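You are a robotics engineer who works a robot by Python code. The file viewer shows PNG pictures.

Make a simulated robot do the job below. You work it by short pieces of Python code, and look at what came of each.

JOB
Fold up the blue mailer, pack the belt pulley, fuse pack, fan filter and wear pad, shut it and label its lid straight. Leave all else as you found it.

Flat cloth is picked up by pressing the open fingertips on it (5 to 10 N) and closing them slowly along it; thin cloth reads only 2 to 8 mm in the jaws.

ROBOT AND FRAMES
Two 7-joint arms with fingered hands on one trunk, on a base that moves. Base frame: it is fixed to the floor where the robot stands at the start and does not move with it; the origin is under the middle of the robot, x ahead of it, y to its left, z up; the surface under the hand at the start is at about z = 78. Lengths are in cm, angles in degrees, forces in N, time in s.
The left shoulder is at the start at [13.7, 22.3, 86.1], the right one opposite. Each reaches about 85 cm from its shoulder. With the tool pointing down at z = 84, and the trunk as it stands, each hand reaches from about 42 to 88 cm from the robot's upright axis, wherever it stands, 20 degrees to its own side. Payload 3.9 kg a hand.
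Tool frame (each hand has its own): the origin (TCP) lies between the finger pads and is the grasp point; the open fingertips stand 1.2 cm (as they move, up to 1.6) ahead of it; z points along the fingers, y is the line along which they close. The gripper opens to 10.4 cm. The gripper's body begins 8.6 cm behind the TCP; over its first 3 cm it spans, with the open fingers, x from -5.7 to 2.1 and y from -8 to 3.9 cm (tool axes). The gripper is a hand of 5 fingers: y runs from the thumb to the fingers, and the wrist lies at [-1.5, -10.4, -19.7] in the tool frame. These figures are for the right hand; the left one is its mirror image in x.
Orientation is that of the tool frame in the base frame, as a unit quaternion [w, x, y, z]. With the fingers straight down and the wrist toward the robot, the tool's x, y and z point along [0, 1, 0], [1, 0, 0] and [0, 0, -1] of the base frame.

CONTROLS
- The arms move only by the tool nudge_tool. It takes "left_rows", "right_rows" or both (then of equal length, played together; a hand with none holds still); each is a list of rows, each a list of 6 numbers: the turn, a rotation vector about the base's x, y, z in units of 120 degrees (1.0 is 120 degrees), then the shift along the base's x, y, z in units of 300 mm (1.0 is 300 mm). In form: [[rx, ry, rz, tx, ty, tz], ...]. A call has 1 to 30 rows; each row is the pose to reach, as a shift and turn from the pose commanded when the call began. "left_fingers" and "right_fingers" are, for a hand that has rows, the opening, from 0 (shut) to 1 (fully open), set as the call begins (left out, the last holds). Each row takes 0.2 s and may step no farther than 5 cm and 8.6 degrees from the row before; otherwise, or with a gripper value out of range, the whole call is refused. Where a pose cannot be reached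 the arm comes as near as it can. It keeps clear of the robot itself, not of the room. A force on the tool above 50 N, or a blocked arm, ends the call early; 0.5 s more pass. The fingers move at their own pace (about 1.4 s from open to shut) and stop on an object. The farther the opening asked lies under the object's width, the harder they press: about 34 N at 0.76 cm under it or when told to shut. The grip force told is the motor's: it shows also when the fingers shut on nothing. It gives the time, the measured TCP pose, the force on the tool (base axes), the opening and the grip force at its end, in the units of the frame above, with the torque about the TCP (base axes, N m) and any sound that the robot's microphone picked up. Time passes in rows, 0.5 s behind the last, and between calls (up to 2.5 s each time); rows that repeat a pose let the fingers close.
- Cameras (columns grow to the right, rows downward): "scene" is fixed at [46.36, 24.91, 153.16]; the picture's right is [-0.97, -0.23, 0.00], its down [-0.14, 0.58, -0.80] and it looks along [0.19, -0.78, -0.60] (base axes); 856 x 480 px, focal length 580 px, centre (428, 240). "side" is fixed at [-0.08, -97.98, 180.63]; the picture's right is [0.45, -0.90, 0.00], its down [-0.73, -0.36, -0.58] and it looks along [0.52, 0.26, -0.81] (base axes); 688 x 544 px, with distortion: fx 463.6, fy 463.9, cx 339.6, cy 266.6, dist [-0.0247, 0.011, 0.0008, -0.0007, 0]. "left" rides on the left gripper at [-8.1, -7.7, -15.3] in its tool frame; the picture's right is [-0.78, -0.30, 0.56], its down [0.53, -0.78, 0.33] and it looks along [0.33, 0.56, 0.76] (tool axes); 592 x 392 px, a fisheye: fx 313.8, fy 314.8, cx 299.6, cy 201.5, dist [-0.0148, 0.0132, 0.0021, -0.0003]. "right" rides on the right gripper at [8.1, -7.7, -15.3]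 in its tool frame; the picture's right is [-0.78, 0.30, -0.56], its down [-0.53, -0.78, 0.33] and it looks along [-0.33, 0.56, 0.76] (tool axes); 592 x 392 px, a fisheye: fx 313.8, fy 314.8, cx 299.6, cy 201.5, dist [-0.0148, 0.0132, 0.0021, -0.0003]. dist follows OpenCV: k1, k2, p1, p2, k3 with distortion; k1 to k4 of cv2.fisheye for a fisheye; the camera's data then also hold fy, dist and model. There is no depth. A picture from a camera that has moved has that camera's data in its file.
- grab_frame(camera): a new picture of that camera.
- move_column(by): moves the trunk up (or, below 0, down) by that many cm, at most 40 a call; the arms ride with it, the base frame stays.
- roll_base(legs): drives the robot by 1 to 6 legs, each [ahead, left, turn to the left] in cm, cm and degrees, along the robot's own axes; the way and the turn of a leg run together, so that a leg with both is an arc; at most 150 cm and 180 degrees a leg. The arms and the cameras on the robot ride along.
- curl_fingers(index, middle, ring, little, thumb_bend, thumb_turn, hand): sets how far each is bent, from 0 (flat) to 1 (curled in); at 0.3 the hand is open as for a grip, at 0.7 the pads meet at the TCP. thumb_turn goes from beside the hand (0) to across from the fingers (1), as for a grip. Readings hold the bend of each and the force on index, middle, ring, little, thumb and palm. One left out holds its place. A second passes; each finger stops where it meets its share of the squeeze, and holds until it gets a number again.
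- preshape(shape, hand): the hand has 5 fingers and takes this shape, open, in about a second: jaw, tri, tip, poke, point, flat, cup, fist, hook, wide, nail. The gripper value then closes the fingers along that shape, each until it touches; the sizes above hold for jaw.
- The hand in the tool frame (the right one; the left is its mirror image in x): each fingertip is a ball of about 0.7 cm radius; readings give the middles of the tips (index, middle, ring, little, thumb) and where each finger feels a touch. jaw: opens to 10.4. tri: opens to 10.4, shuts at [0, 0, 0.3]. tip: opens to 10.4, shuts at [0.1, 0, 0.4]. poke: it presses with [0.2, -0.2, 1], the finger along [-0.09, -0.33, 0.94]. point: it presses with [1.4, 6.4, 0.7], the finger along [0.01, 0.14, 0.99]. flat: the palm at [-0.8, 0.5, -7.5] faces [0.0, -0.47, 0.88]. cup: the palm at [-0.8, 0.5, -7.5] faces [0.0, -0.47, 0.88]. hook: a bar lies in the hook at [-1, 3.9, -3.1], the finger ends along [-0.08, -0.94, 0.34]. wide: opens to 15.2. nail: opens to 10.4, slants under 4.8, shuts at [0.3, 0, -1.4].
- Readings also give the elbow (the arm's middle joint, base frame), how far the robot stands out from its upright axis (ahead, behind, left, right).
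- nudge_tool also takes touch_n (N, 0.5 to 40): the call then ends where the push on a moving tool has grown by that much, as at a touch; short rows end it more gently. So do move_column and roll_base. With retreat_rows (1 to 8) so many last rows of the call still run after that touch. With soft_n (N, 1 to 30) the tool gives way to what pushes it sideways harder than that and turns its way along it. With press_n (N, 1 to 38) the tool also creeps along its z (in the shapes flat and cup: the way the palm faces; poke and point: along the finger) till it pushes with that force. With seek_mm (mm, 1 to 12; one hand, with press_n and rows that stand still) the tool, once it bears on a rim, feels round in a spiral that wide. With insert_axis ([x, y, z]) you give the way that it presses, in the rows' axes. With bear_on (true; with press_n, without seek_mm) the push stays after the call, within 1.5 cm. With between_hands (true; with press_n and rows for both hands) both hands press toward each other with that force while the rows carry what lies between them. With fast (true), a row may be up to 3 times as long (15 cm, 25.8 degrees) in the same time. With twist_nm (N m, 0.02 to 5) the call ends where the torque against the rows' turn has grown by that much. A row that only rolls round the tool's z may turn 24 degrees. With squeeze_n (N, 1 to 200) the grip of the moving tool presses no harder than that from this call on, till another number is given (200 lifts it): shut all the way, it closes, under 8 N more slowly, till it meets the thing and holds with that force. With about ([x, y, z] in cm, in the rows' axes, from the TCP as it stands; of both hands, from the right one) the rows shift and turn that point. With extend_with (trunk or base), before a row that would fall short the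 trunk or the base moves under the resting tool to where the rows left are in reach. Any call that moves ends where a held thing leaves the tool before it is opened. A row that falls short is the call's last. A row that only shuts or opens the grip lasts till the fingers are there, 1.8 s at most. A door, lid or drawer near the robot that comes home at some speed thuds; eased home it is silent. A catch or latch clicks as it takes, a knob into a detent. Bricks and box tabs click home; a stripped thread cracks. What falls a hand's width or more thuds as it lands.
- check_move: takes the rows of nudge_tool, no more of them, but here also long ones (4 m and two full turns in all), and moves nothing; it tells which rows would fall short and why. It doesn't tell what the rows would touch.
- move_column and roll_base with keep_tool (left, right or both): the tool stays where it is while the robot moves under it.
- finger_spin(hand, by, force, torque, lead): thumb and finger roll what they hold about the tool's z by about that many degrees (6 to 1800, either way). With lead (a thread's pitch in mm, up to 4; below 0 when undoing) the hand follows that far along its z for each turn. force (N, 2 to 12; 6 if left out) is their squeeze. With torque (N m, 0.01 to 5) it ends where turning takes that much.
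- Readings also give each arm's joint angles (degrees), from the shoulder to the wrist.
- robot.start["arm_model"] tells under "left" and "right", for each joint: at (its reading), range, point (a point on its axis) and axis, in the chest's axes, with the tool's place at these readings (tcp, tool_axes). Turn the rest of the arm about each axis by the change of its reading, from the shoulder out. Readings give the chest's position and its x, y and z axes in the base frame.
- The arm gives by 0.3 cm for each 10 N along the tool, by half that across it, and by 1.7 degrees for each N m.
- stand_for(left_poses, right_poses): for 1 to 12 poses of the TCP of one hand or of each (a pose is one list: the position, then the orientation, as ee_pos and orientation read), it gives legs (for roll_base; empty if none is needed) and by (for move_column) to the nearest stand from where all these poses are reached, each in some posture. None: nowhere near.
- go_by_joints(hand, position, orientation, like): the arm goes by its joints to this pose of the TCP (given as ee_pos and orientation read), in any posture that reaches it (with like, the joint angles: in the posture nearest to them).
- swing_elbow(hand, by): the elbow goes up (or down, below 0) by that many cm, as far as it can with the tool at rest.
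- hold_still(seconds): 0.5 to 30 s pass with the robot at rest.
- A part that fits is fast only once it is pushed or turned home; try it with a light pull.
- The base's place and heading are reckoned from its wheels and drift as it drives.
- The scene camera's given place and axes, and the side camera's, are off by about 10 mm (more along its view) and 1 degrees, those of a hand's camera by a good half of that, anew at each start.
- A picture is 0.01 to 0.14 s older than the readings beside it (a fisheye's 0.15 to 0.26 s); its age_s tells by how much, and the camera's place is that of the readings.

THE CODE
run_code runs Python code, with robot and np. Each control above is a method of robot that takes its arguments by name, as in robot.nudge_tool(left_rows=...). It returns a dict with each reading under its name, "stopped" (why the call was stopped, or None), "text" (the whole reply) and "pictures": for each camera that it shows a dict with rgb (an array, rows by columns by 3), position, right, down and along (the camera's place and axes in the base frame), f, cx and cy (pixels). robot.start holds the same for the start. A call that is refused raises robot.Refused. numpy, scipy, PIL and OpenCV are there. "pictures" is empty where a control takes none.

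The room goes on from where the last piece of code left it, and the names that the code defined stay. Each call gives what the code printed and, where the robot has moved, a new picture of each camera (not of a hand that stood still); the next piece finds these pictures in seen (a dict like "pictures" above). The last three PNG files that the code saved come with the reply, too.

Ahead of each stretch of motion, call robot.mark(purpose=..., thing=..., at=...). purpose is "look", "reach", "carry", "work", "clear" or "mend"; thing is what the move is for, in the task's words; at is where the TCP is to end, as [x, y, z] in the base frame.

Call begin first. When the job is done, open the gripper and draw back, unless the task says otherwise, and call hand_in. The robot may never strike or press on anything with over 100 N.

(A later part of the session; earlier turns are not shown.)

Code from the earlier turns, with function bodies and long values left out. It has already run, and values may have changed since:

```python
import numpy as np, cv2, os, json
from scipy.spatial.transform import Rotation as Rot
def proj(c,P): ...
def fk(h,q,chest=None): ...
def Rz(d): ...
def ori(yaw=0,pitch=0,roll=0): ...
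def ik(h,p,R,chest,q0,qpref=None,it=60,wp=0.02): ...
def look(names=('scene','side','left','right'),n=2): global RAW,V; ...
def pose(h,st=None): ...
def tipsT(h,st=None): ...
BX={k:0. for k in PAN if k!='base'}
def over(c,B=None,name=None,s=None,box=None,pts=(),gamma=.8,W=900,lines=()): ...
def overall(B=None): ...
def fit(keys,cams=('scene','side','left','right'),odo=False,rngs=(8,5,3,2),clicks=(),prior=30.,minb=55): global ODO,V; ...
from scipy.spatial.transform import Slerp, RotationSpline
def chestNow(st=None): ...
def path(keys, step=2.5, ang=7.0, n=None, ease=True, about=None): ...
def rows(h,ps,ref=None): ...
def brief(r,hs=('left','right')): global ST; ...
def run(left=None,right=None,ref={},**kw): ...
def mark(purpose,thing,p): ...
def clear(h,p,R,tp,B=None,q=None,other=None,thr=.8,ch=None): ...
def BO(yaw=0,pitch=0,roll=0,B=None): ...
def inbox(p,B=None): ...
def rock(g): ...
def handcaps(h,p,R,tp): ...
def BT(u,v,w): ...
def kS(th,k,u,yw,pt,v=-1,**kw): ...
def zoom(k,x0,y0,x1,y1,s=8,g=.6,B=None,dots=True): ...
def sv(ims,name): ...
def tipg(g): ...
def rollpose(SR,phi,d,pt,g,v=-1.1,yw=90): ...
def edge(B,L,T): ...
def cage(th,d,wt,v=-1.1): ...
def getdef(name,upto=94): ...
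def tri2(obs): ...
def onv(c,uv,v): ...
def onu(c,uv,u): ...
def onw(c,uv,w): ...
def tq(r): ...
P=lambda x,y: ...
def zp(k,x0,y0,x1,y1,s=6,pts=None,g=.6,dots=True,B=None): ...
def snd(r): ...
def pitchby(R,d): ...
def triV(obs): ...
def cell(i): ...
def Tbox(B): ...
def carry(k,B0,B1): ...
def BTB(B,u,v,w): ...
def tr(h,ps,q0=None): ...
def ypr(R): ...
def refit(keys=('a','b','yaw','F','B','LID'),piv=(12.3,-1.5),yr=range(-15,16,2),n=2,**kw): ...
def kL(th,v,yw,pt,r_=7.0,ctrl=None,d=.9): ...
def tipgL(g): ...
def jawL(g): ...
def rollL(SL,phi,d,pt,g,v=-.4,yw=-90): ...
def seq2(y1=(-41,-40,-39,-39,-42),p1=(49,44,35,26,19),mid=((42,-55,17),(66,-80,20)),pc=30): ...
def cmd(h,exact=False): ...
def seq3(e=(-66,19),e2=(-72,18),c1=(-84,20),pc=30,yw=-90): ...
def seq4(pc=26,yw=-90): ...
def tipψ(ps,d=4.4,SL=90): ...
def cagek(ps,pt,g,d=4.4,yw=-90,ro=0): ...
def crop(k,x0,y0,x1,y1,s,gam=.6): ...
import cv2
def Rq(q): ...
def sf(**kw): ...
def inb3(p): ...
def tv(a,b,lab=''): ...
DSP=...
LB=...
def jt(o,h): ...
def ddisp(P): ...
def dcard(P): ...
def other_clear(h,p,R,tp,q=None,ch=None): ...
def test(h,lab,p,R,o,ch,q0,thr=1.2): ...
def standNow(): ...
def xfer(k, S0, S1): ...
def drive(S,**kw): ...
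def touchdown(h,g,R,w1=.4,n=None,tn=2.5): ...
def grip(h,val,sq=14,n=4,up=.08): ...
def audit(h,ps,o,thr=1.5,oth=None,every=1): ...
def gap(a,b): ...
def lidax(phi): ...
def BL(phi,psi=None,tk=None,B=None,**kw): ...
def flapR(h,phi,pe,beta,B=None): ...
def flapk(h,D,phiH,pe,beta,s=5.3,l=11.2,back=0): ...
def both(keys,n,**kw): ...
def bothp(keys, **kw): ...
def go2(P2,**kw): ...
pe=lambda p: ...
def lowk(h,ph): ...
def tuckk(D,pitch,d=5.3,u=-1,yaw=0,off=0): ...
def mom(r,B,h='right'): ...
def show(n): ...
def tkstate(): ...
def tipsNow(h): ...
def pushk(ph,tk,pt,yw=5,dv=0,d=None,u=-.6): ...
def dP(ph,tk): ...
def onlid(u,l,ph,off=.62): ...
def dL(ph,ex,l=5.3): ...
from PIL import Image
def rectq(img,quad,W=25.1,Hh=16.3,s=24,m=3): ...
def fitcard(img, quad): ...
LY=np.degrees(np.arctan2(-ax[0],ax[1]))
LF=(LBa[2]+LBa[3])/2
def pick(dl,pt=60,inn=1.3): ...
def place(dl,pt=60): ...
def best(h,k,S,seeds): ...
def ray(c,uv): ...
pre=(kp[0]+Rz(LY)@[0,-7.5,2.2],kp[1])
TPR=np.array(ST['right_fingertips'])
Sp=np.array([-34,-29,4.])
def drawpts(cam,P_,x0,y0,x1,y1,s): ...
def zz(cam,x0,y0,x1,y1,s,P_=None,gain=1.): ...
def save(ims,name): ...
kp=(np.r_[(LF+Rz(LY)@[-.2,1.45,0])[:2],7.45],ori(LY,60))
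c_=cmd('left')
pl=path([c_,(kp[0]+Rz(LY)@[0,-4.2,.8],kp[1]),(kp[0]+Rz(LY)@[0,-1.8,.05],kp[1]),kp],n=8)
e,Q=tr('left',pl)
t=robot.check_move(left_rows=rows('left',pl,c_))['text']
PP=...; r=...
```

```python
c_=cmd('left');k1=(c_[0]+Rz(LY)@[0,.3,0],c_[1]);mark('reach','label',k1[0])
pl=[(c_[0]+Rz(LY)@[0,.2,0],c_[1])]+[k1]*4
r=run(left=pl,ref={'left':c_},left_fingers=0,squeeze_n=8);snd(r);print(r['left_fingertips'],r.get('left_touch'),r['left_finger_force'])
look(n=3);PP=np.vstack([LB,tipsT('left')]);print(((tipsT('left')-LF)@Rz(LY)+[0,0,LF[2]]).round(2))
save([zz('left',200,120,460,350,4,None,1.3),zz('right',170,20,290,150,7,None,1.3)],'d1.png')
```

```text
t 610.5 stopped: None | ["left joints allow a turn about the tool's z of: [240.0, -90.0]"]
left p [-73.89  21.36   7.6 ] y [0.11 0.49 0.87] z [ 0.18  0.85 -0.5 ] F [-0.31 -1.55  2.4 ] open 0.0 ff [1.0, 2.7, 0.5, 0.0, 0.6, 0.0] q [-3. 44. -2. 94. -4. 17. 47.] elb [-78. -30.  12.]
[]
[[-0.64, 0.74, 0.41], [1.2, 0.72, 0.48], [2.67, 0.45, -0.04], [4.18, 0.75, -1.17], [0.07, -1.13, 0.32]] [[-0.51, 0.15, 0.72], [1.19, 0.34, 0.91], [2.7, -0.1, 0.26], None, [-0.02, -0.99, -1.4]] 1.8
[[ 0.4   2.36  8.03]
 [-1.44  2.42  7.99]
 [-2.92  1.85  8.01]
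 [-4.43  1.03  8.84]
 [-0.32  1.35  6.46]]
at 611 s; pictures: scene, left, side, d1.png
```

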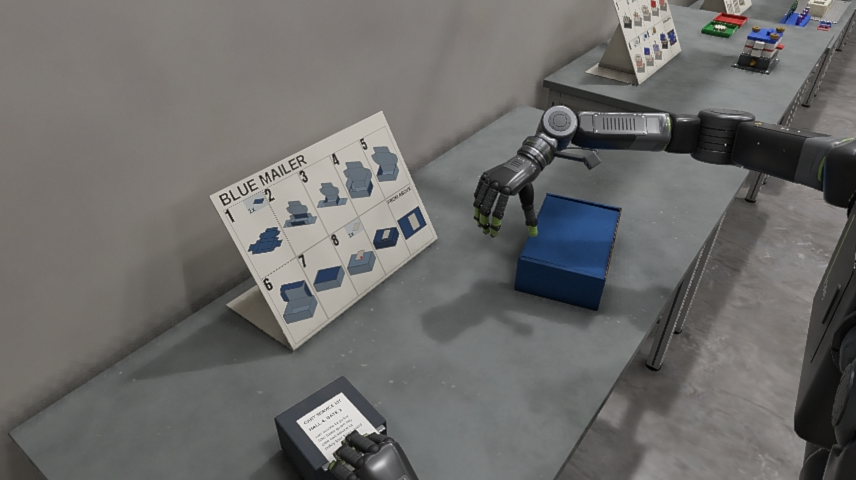

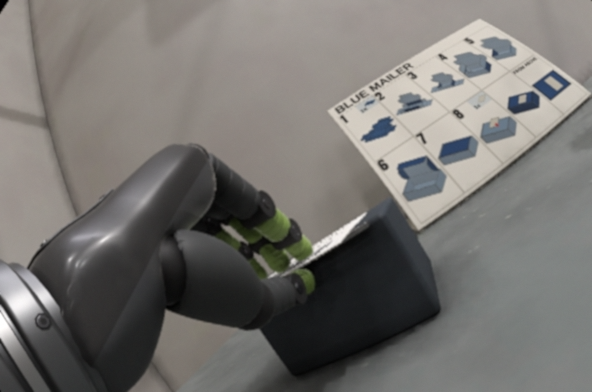

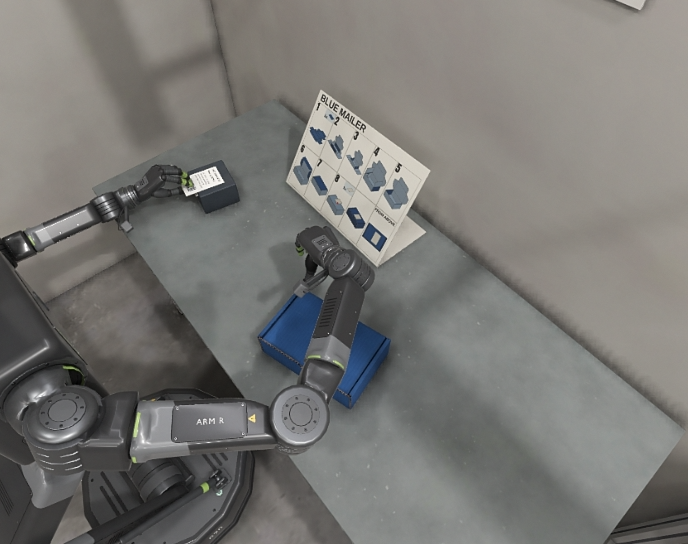

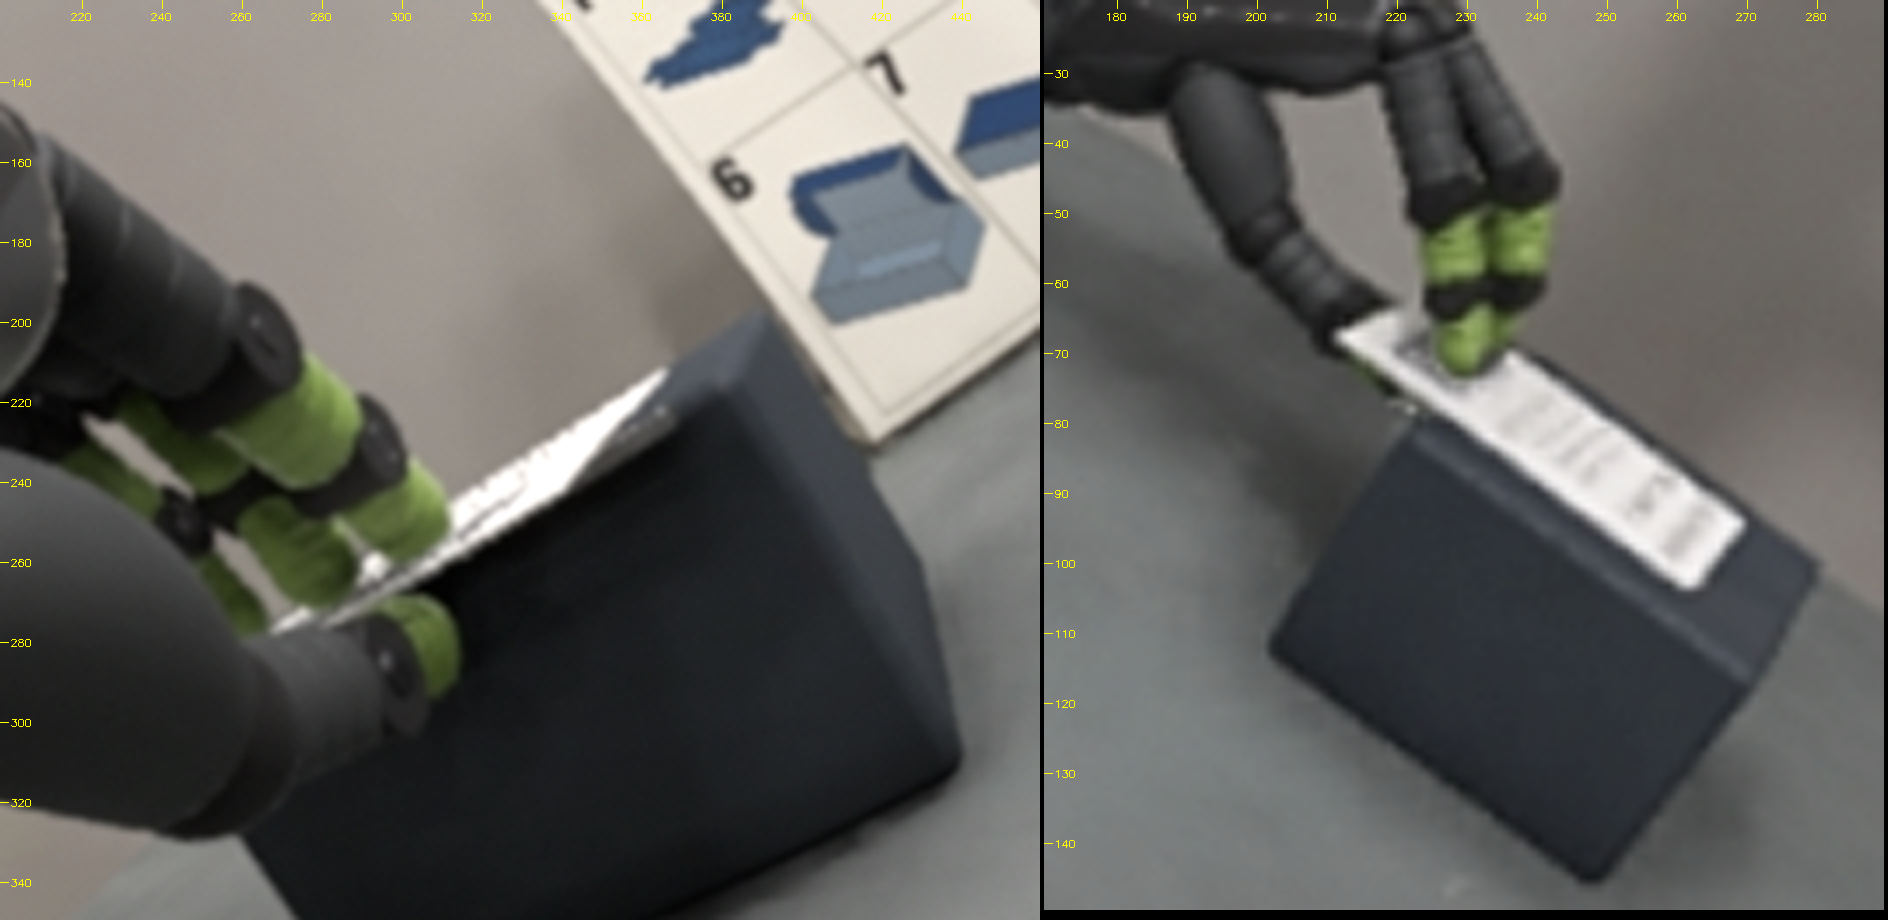

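```python
c_=k1;Rl_=Rz(LY)
pl=[(c_[0]+Rl_@[0,dv,dw],c_[1]) for dv,dw in[(0,.3),(.02,.8),(.1,1.5),(.25,2.4),(.4,3.4),(.3,4.6),(-.2,6),(-.8,7.2),(-1.1,7.7)]]
t=robot.check_move(left_rows=rows('left',pl,c_))['text'];print(t[:100])
if t.startswith('every'):
    mark('carry','label',pl[-1][0])
    r=run(left=pl,ref={'left':c_},touch_n=7);snd(r);print(r['left_fingertips'],r.get('left_touch'),r['left_finger_force'])
    look(n=3)
    save([zz('left',200,120,460,350,4,None,1.3),zz('right',170,0,300,150,7,None,1.3)],'d1.png')
```

```text
every row is in reach
left fingertips at the last pose, as now bent (base frame): [[64.2, -16.0, 93.
t 614.2 stopped: None | ["left joints allow a turn about the tool's z of: [250.0, -320.0]"]
left p [-74.04  20.33  15.21] y [0.11 0.49 0.86] z [ 0.18  0.85 -0.5 ] F [ 0.59  0.15 -0.4 ] open 0.0 ff [4.6, 2.4, 0.0, 0.0, 6.5, 0.0] q [ -7.  52.   4. 106.   0.   8.  52.] elb [-82. -31.  16.]
[]
[[-0.67, 0.32, 0.32], [1.1, 0.38, 0.42], [2.64, 0.24, -0.05], [4.17, 0.09, -1.2], [-0.03, -0.86, 0.22]] [[-0.62, -0.22, 0.41], [1.14, -0.09, 0.43], None, None, [0.01, -0.15, 0.26]] 7.3
at 614 s; pictures: scene, left, side, d1.png
```

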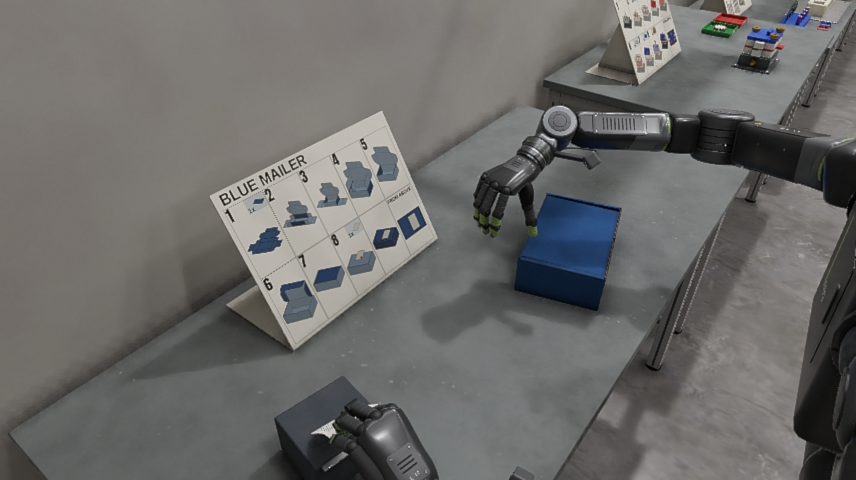

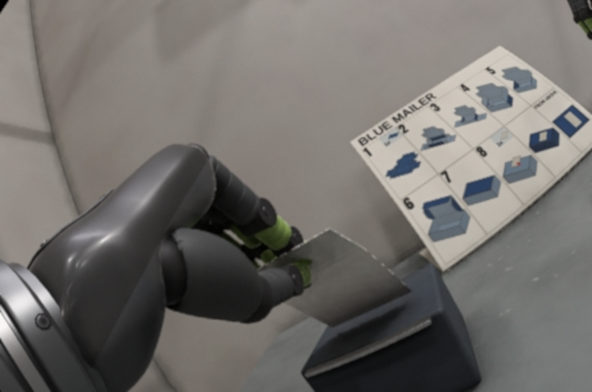

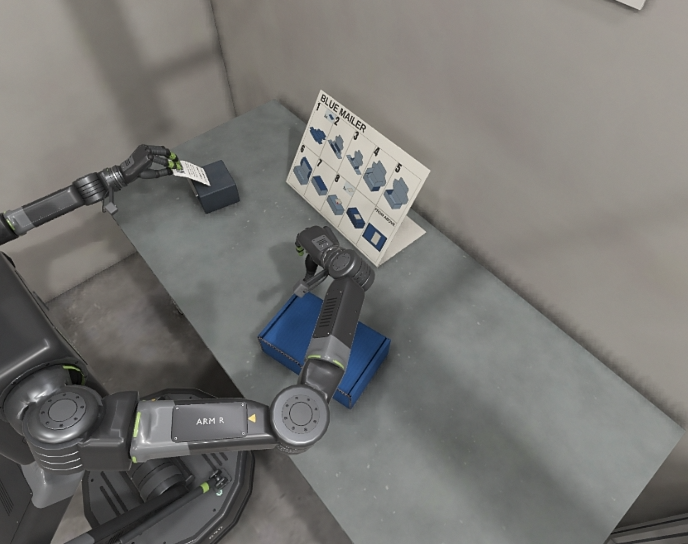

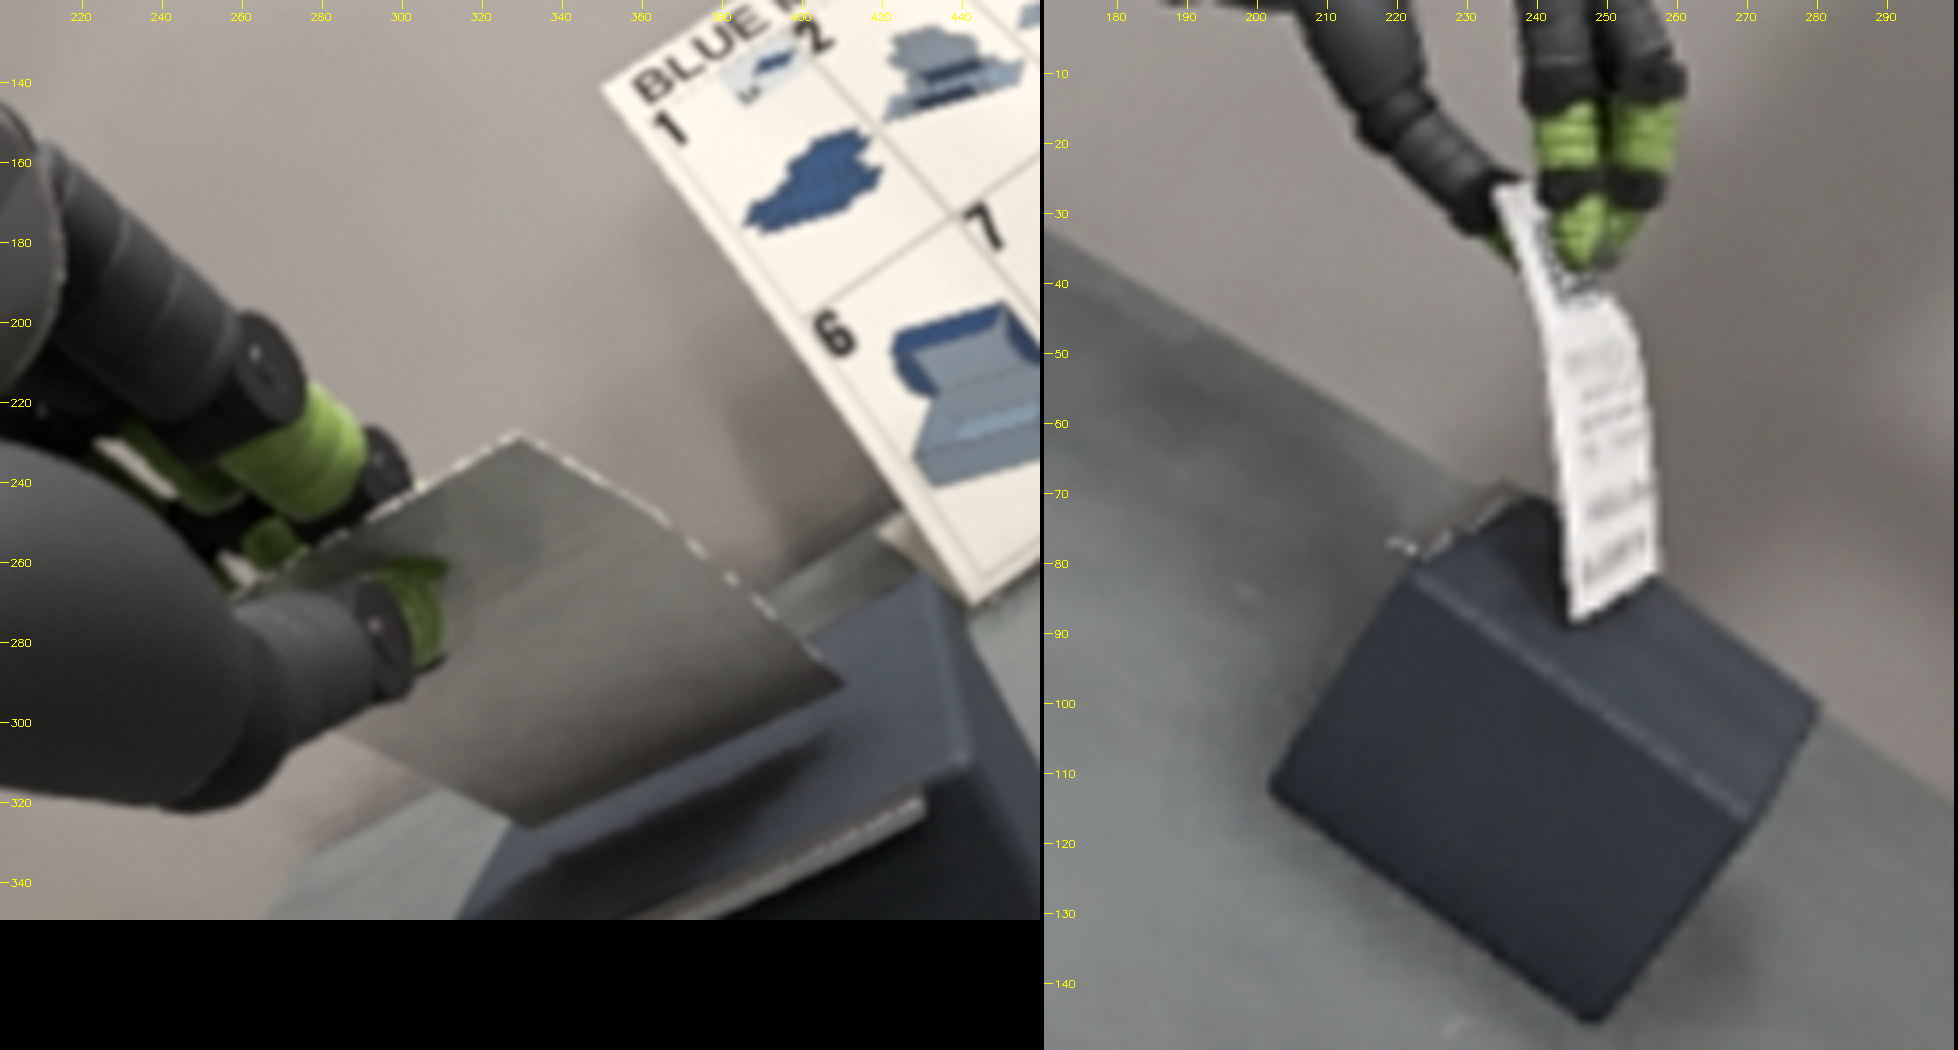

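```python
look(n=5)
save([zz('side',160,145,230,200,12),zz('scene',295,385,400,455,9)],'d2.png')
save([zz('left',250,215,420,340,6,None,1.4),zz('right',225,15,270,100,11,None,1.1)],'d1.png')
```

```text
at 614 s; pictures: d2.png, d1.png
```

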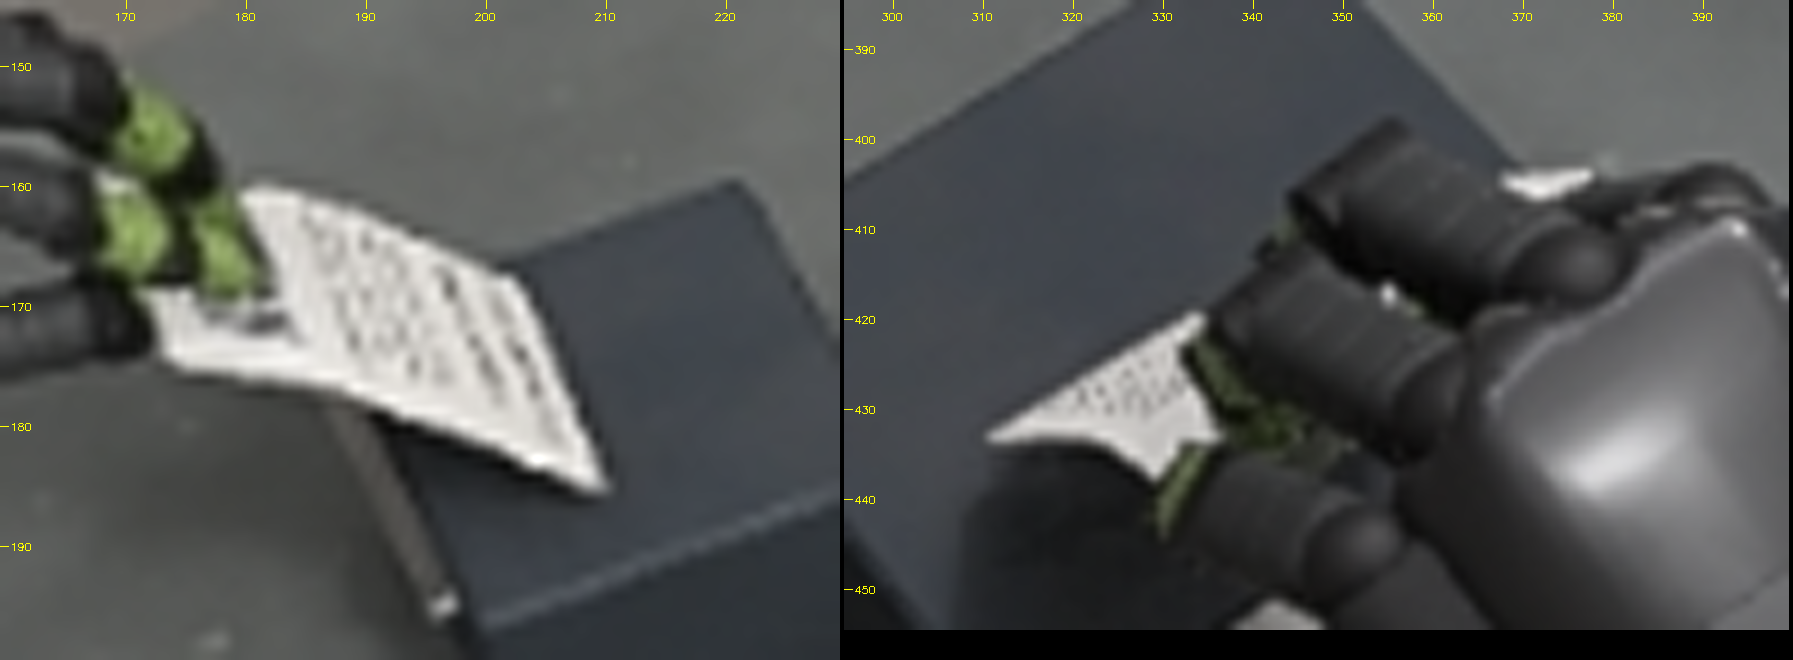

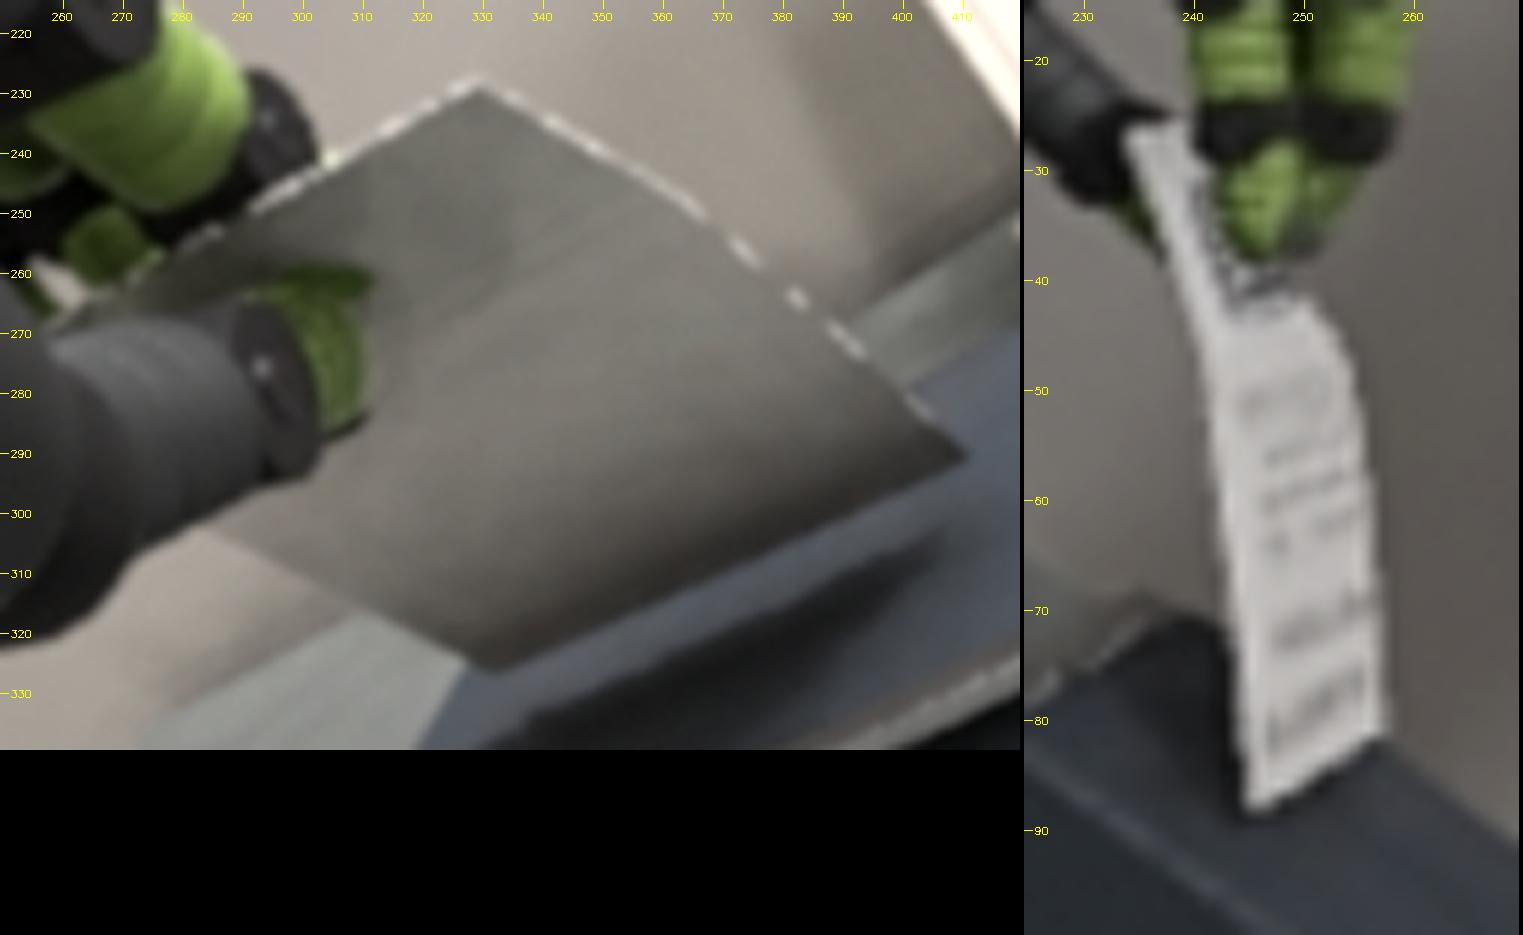

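```python
p,R=pose('left');OBS={'nr':[('left',(329,228)),('right',(233.8,26)),('side',(173,175)),('scene',(378,403.5))],
'fr':[('left',(411,290.5)),('right',(245,88.5)),('side',(210.3,185.5))],
'fl':[('left',(332,326.7)),('right',(257.5,81.5)),('side',(202.5,167.5)),('scene',(310,433.3))],
'kr':[('left',(364,248)),('right',(240.8,45)),('side',(187,177.2))]}
LH_={}
for k,o in OBS.items():
    x,e=triV(o);LH_[k]=(x-p)@R;print(k,x.round(2),'tool',LH_[k].round(2),'lvl',((x-p)@Rz(LY)).round(2),[(a,b.round(1).tolist()) for a,b in e])
print(np.linalg.norm(LH_['fr']-LH_['fl']),np.linalg.norm(LH_['nr']-LH_['kr']),np.linalg.norm(LH_['fr']-LH_['kr']),ypr(R))
LCAM0=V['left']['rgb'].copy()
```

```text
nr [-70.9   18.26  15.88] tool [-3.5  -0.1  -1.52] lvl [ 3.5  -1.38  0.67] [('left', [-0.8, -0.4]), ('right', [1.5, 0.5]), ('side', [0.9, -1.5]), ('scene', [9.0, 6.6])]
fr [-68.83  26.04   7.99] tool [-3.91 -2.89  9.39] lvl [ 3.92  6.66 -7.22] [('left', [0.5, 0.3]), ('right', [0.2, 0.0]), ('side', [-0.4, -0.2])]
fl [-76.16  28.1    8.2 ] tool [ 3.69 -2.48  9.71] lvl [-3.67  7.17 -7.01] [('left', [0.1, -0.8]), ('right', [-0.1, -0.2]), ('side', [0.4, 0.5]), ('scene', [-1.4, 1.4])]
kr [-70.01  20.94  13.72] tool [-3.81 -0.56  1.99] lvl [ 3.82  1.42 -1.49] [('left', [-0.5, -1.2]), ('right', [-0.5, 0.6]), ('side', [-0.4, -0.6])]
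7.612695726606017 3.5509828766247153 7.757779572587604 [-12.2  59.9   0.2]
at 614 s; pictures: none, as the robot has not moved
```

```python
ew=LH_['fr']-LH_['fl'];ew/=np.linalg.norm(ew);FE=(LH_['fr']+LH_['fl'])/2
def Rlab(pt,ew_=None):
    e=ew if ew_ is None else ew_;R0=BO(0,pt);a=R0@e;b=Rz(BX['yaw'])[:,0];ax=np.cross(a,b);s=np.linalg.norm(ax)
    return Rot.from_rotvec(ax/s*np.arcsin(s)).as_matrix()@R0
Sn=standNow();Sq=np.array([3,-31,12.])
Rh=Rlab(66);kH=(BT(2,5.75,10.8)-Rh@FE,Rh);print(inbox(kH[0]).round(1),ypr(Rh))
eL=xfer(kH,Sq,Sn);c_=cmd('left');print(eL[0].round(1))
sl=Slerp([0,1],Rot.from_matrix([c_[1],eL[1]]))
pl=path([c_,(c_[0]+[2.5,-1.2,2.2],sl(.08).as_matrix()),((c_[0]+eL[0])/2+[0,-1,2],sl(.5).as_matrix()),eL],step=2.8,ang=5);print(len(pl))
e,Q=tr('left',pl);print(e)
for k,q in list(zip(pl,Q))[::2]+[(pl[-1],Q[-1])]: print(k[0].round(1),(k[0]+k[1]@FE).round(1),q.round(),fk('left',q,chestNow())[2][3].round(),clear('left',*k,jt(0,'left'),BX,q,handcaps('right',*pose('right'),TPR),2))
Rf=Rlab(60);kF=(BT(2,-3.7,10.1),Rf)
ps=pl+[xfer(kF,Sq,Sn),xfer((BT(2,-9,10.6),Rf),Sq,Sn)]
print(robot.check_move(left_rows=rows('left',ps,c_))['text'][:300])
print(inbox(xfer(pose('right'),Sn,Sq)[0]))
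```

```text
[ 2.2 -1.9 17.1] [23.3 65.9 -4.5]
[-38.2  22.8  17.1]
15
5.0867118742119833e-14
[-73.2  19.7  16.2] [-71.7  26.5   9.2] [ -8.  52.   5. 110.  -0.   4.  52.] [-82. -32.  16.] {}
[-68.9  19.2  17.7] [-67.7  26.2  10.7] [ -7.  45.   4. 119.  -3.  -7.  48.] [-79. -32.  13.] {}
[-63.5  19.7  18. ] [-62.8  26.8  11.2] [ -3.  34.  -2. 124. -10. -17.  43.] [-74. -30.   9.] {}
[-57.9  20.4  18.2] [-57.6  27.6  11.4] [  0.  21.  -9. 127. -20. -24.  38.] [-67. -28.   5.] {}
[-52.6  21.   18.1] [-52.7  28.3  11.5] [  1.   7. -14. 125. -32. -26.  34.] [-60. -28.   4.] {}
[-47.4  21.6  17.9] [-47.9  29.   11.4] [  0.  -6. -19. 121. -50. -24.  37.] [-52. -28.   4.] {}
[-42.1  22.3  17.5] [-43.   29.8  11.1] [  2. -12. -27. 114. -77. -28.  57.] [-48. -27.   4.] {}
[-38.2  22.8  17.1] [-39.4  30.3  10.8] [  9.  -9. -38. 106. -86. -44.  68.] [-50. -23.   4.] {}
[-38.2  22.8  17.1] [-39.4  30.3  10.8] [  9.  -9. -38. 106. -86. -44.  68.] [-50. -23.   4.] {}
every row is in reach
left fingertips at the last pose, as now bent (base frame): [[45.6, -47.8, 88.8], [46.0, -46.1, 88.9], [46.0, -44.4, 88.9], [45.2, -42.7, 89.3], [45.2, -47.0, 87.9]]
[13.54  3.09 14.54]
at 614 s; pictures: scene, side
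```

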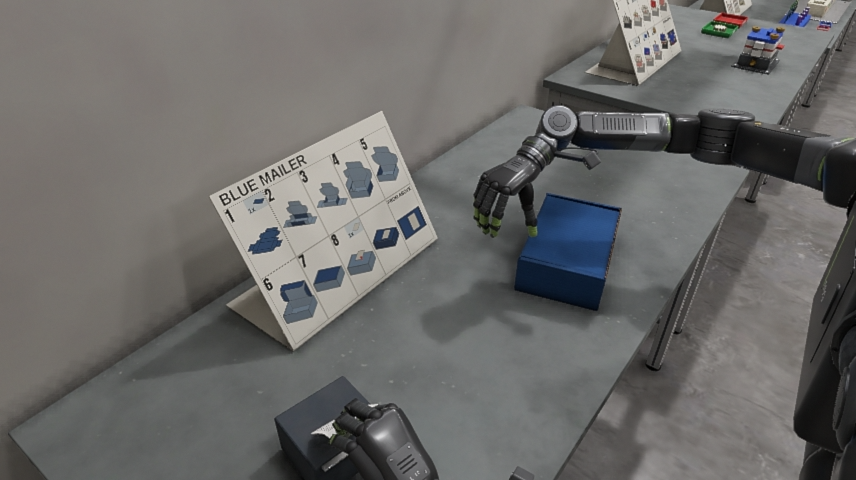

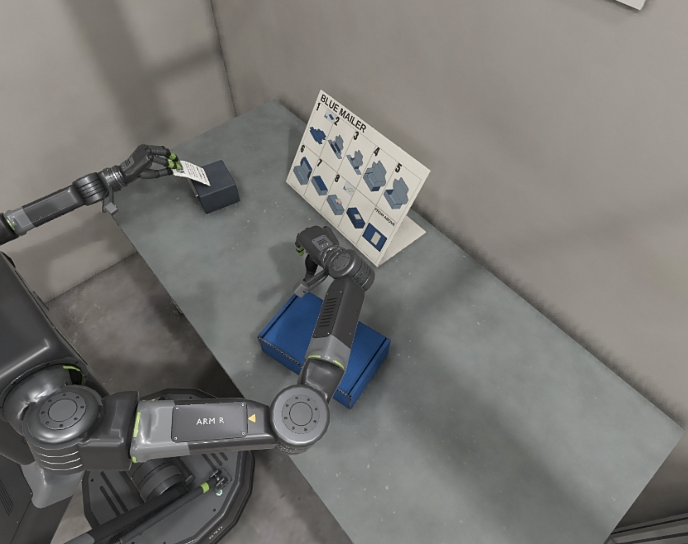

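```python
cr=cmd('right')
for S in[(3,-31,12),(6,-29,14),(8,-28,16),(10,-28,20),(12,-28,24)]:
    S=np.array(S,float);eL=xfer(kH,S,Sn);sl=Slerp([0,1],Rot.from_matrix([c_[1],eL[1]]))
    pl=path([c_,(c_[0]+[2.5,-1.2,2.2],sl(.08).as_matrix()),((c_[0]+eL[0])/2+[0,-1,2],sl(.5).as_matrix()),eL],step=2.8,ang=5)
    ps=pl+[xfer(kF,S,Sn),xfer((BT(2,-9,10.6),Rf),S,Sn)];e,Q=tr('left',ps)
    out=[]
    for yw in(90,75):
        kr=xfer((BT(2,3.8,8.7),BO(yw,0)),S,Sn);q,e2,er,pts=ik('right',*kr,chestNow(),ST['right_joint angles']);out.append((q.round().tolist(),round(np.linalg.norm(pts[5]-pts[1]),1)))
    print(S,Q[-3].round(),Q[-1].round(),robot.check_move(left_rows=rows('left',ps,c_))['text'][:22],out,inbox(xfer(pose('right'),Sn,S)[0]).round(1))
```

```text
[  3. -31.  12.] [  9.  -9. -38. 106. -86. -44.  68.] [ -0.  -2. -47. 110. -88. -53.  73.] every row is in reach
 [([81.0, 10.0, -77.0, 49.0, 106.0, -70.0, -62.0], np.float64(59.0)), ([82.0, 16.0, -83.0, 61.0, 102.0, -58.0, -41.0], np.float64(56.3))] [13.5  3.1 14.5]
[  6. -29.  14.] [  3.  -9. -34. 111. -84. -36.  65.] [ -6.  -1. -42. 115. -89. -45.  72.] every row is in reach
 [([81.0, 11.0, -79.0, 55.0, 105.0, -66.0, -56.0], np.float64(57.8)), ([82.0, 16.0, -85.0, 66.0, 100.0, -55.0, -34.0], np.float64(55.1))] [15.   4.7 14.5]
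[  8. -28.  16.] [  1. -10. -31. 113. -82. -31.  62.] [ -9.  -1. -39. 117. -88. -40.  71.] every row is in reach
 [([81.0, 12.0, -80.0, 57.0, 104.0, -64.0, -52.0], np.float64(57.2)), ([83.0, 17.0, -86.0, 68.0, 98.0, -53.0, -30.0], np.float64(54.5))] [15.2  5.5 14.5]
[ 10. -28.  20.] [  2. -11. -30. 112. -77. -27.  59.] [ -8.  -2. -38. 117. -84. -35.  69.] every row is in reach
 [([81.0, 15.0, -81.0, 60.0, 104.0, -63.0, -50.0], np.float64(56.7)), ([83.0, 20.0, -87.0, 69.0, 97.0, -52.0, -27.0], np.float64(54.1))] [13.1  5.5 14.5]
[ 12. -28.  24.] [  3. -12. -29. 110. -72. -22.  55.] [ -8.  -3. -35. 116. -80. -29.  66.] every row is in reach
 [([81.0, 18.0, -81.0, 61.0, 103.0, -61.0, -47.0], np.float64(56.2)), ([84.0, 22.0, -88.0, 71.0, 96.0, -51.0, -24.0], np.float64(53.7))] [10.9  5.2 14.5]
at 614 s; pictures: scene, side
```

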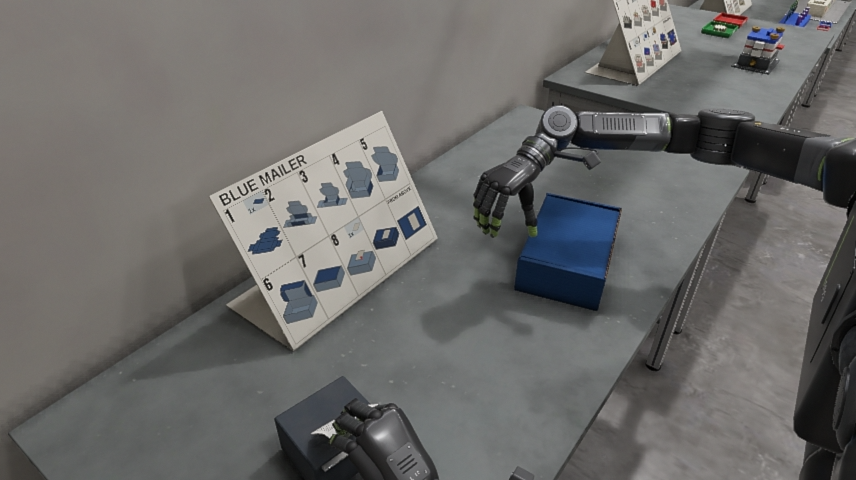

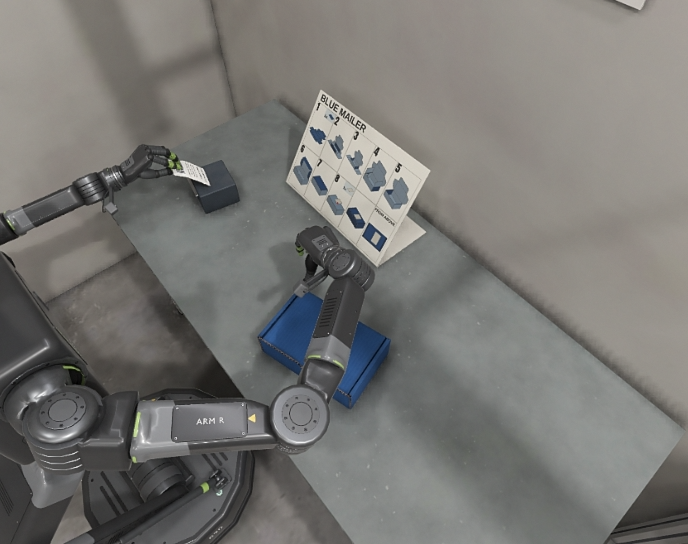

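```python
Sq=np.array([6,-29.5,14.]);eL=xfer(kH,Sq,Sn);sl=Slerp([0,1],Rot.from_matrix([c_[1],eL[1]]))
pl=path([c_,(c_[0]+[2.5,-1.2,2.2],sl(.08).as_matrix()),((c_[0]+eL[0])/2+[0,-1,1.5],sl(.5).as_matrix()),eL],step=2.8,ang=5)
t=robot.check_move(left_rows=rows('left',pl,c_))['text'];print(t[:60])
if t.startswith('every'):
    mark('carry','label',kH[0])
    r=run(left=pl,ref={'left':c_});snd(r)
    if not r['stopped'] and r['left_finger forces'][4]>3 and np.linalg.norm(pose('left')[0]-eL[0])<1:
        r=drive(Sq);snd(r)
        look(n=3);fit([],('left','right'),odo=True,rngs=(14,8,5,3,2));overall()
```

```text
every row is in reach
left fingertips at the last pose, as n
t 618.8 stopped: None | ["left joints allow a turn about the tool's z of: [300.0, -30.0]"]
left p [-39.55  22.02  17.13] y [-0.1   0.4   0.91] z [-0.14  0.9  -0.41] F [-0.47  0.34 -1.2 ] open 0.0 ff [5.6, 2.3, 0.1, 0.0, 7.4, 0.0] q [ 17.   6. -49. 111. -75. -57.  71.] elb [-59. -19.   5.]
[]
leg [ -7.1 -39.1   9.7]
t 621.9 stopped: None | []
left p [-8.31 19.86 17.02] y [-0.17  0.37  0.91] z [-0.29  0.86 -0.41] F [ 0.39 -0.16 -0.3 ] open 0.0 ff [4.6, 2.1, 0.0, 0.1, 6.8, 0.1] q [ 17.   6. -49. 111. -75. -57.  71.] elb [-20. -24.   5.]
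right p [ 2.28 29.06 14.45] y [-0.91 -0.01  0.41] z [-0.41 -0.01 -0.91] F [-0.39  0.16  0.2 ] open 7.08 ff [0.0, 0.1, 0.1, 0.1, 0.1, 0.0] q [ 75.  40. -73.  73. 128. -53. -64.] elb [40.  8. 28.]
[  6.36 -28.99  14.51]
[]
{} ODO [-1.   -0.46 -0.3 ] {'left': 108, 'right': 125} med 0.4
at 622 s; pictures: scene, right, left, side, a.png, b.png
```

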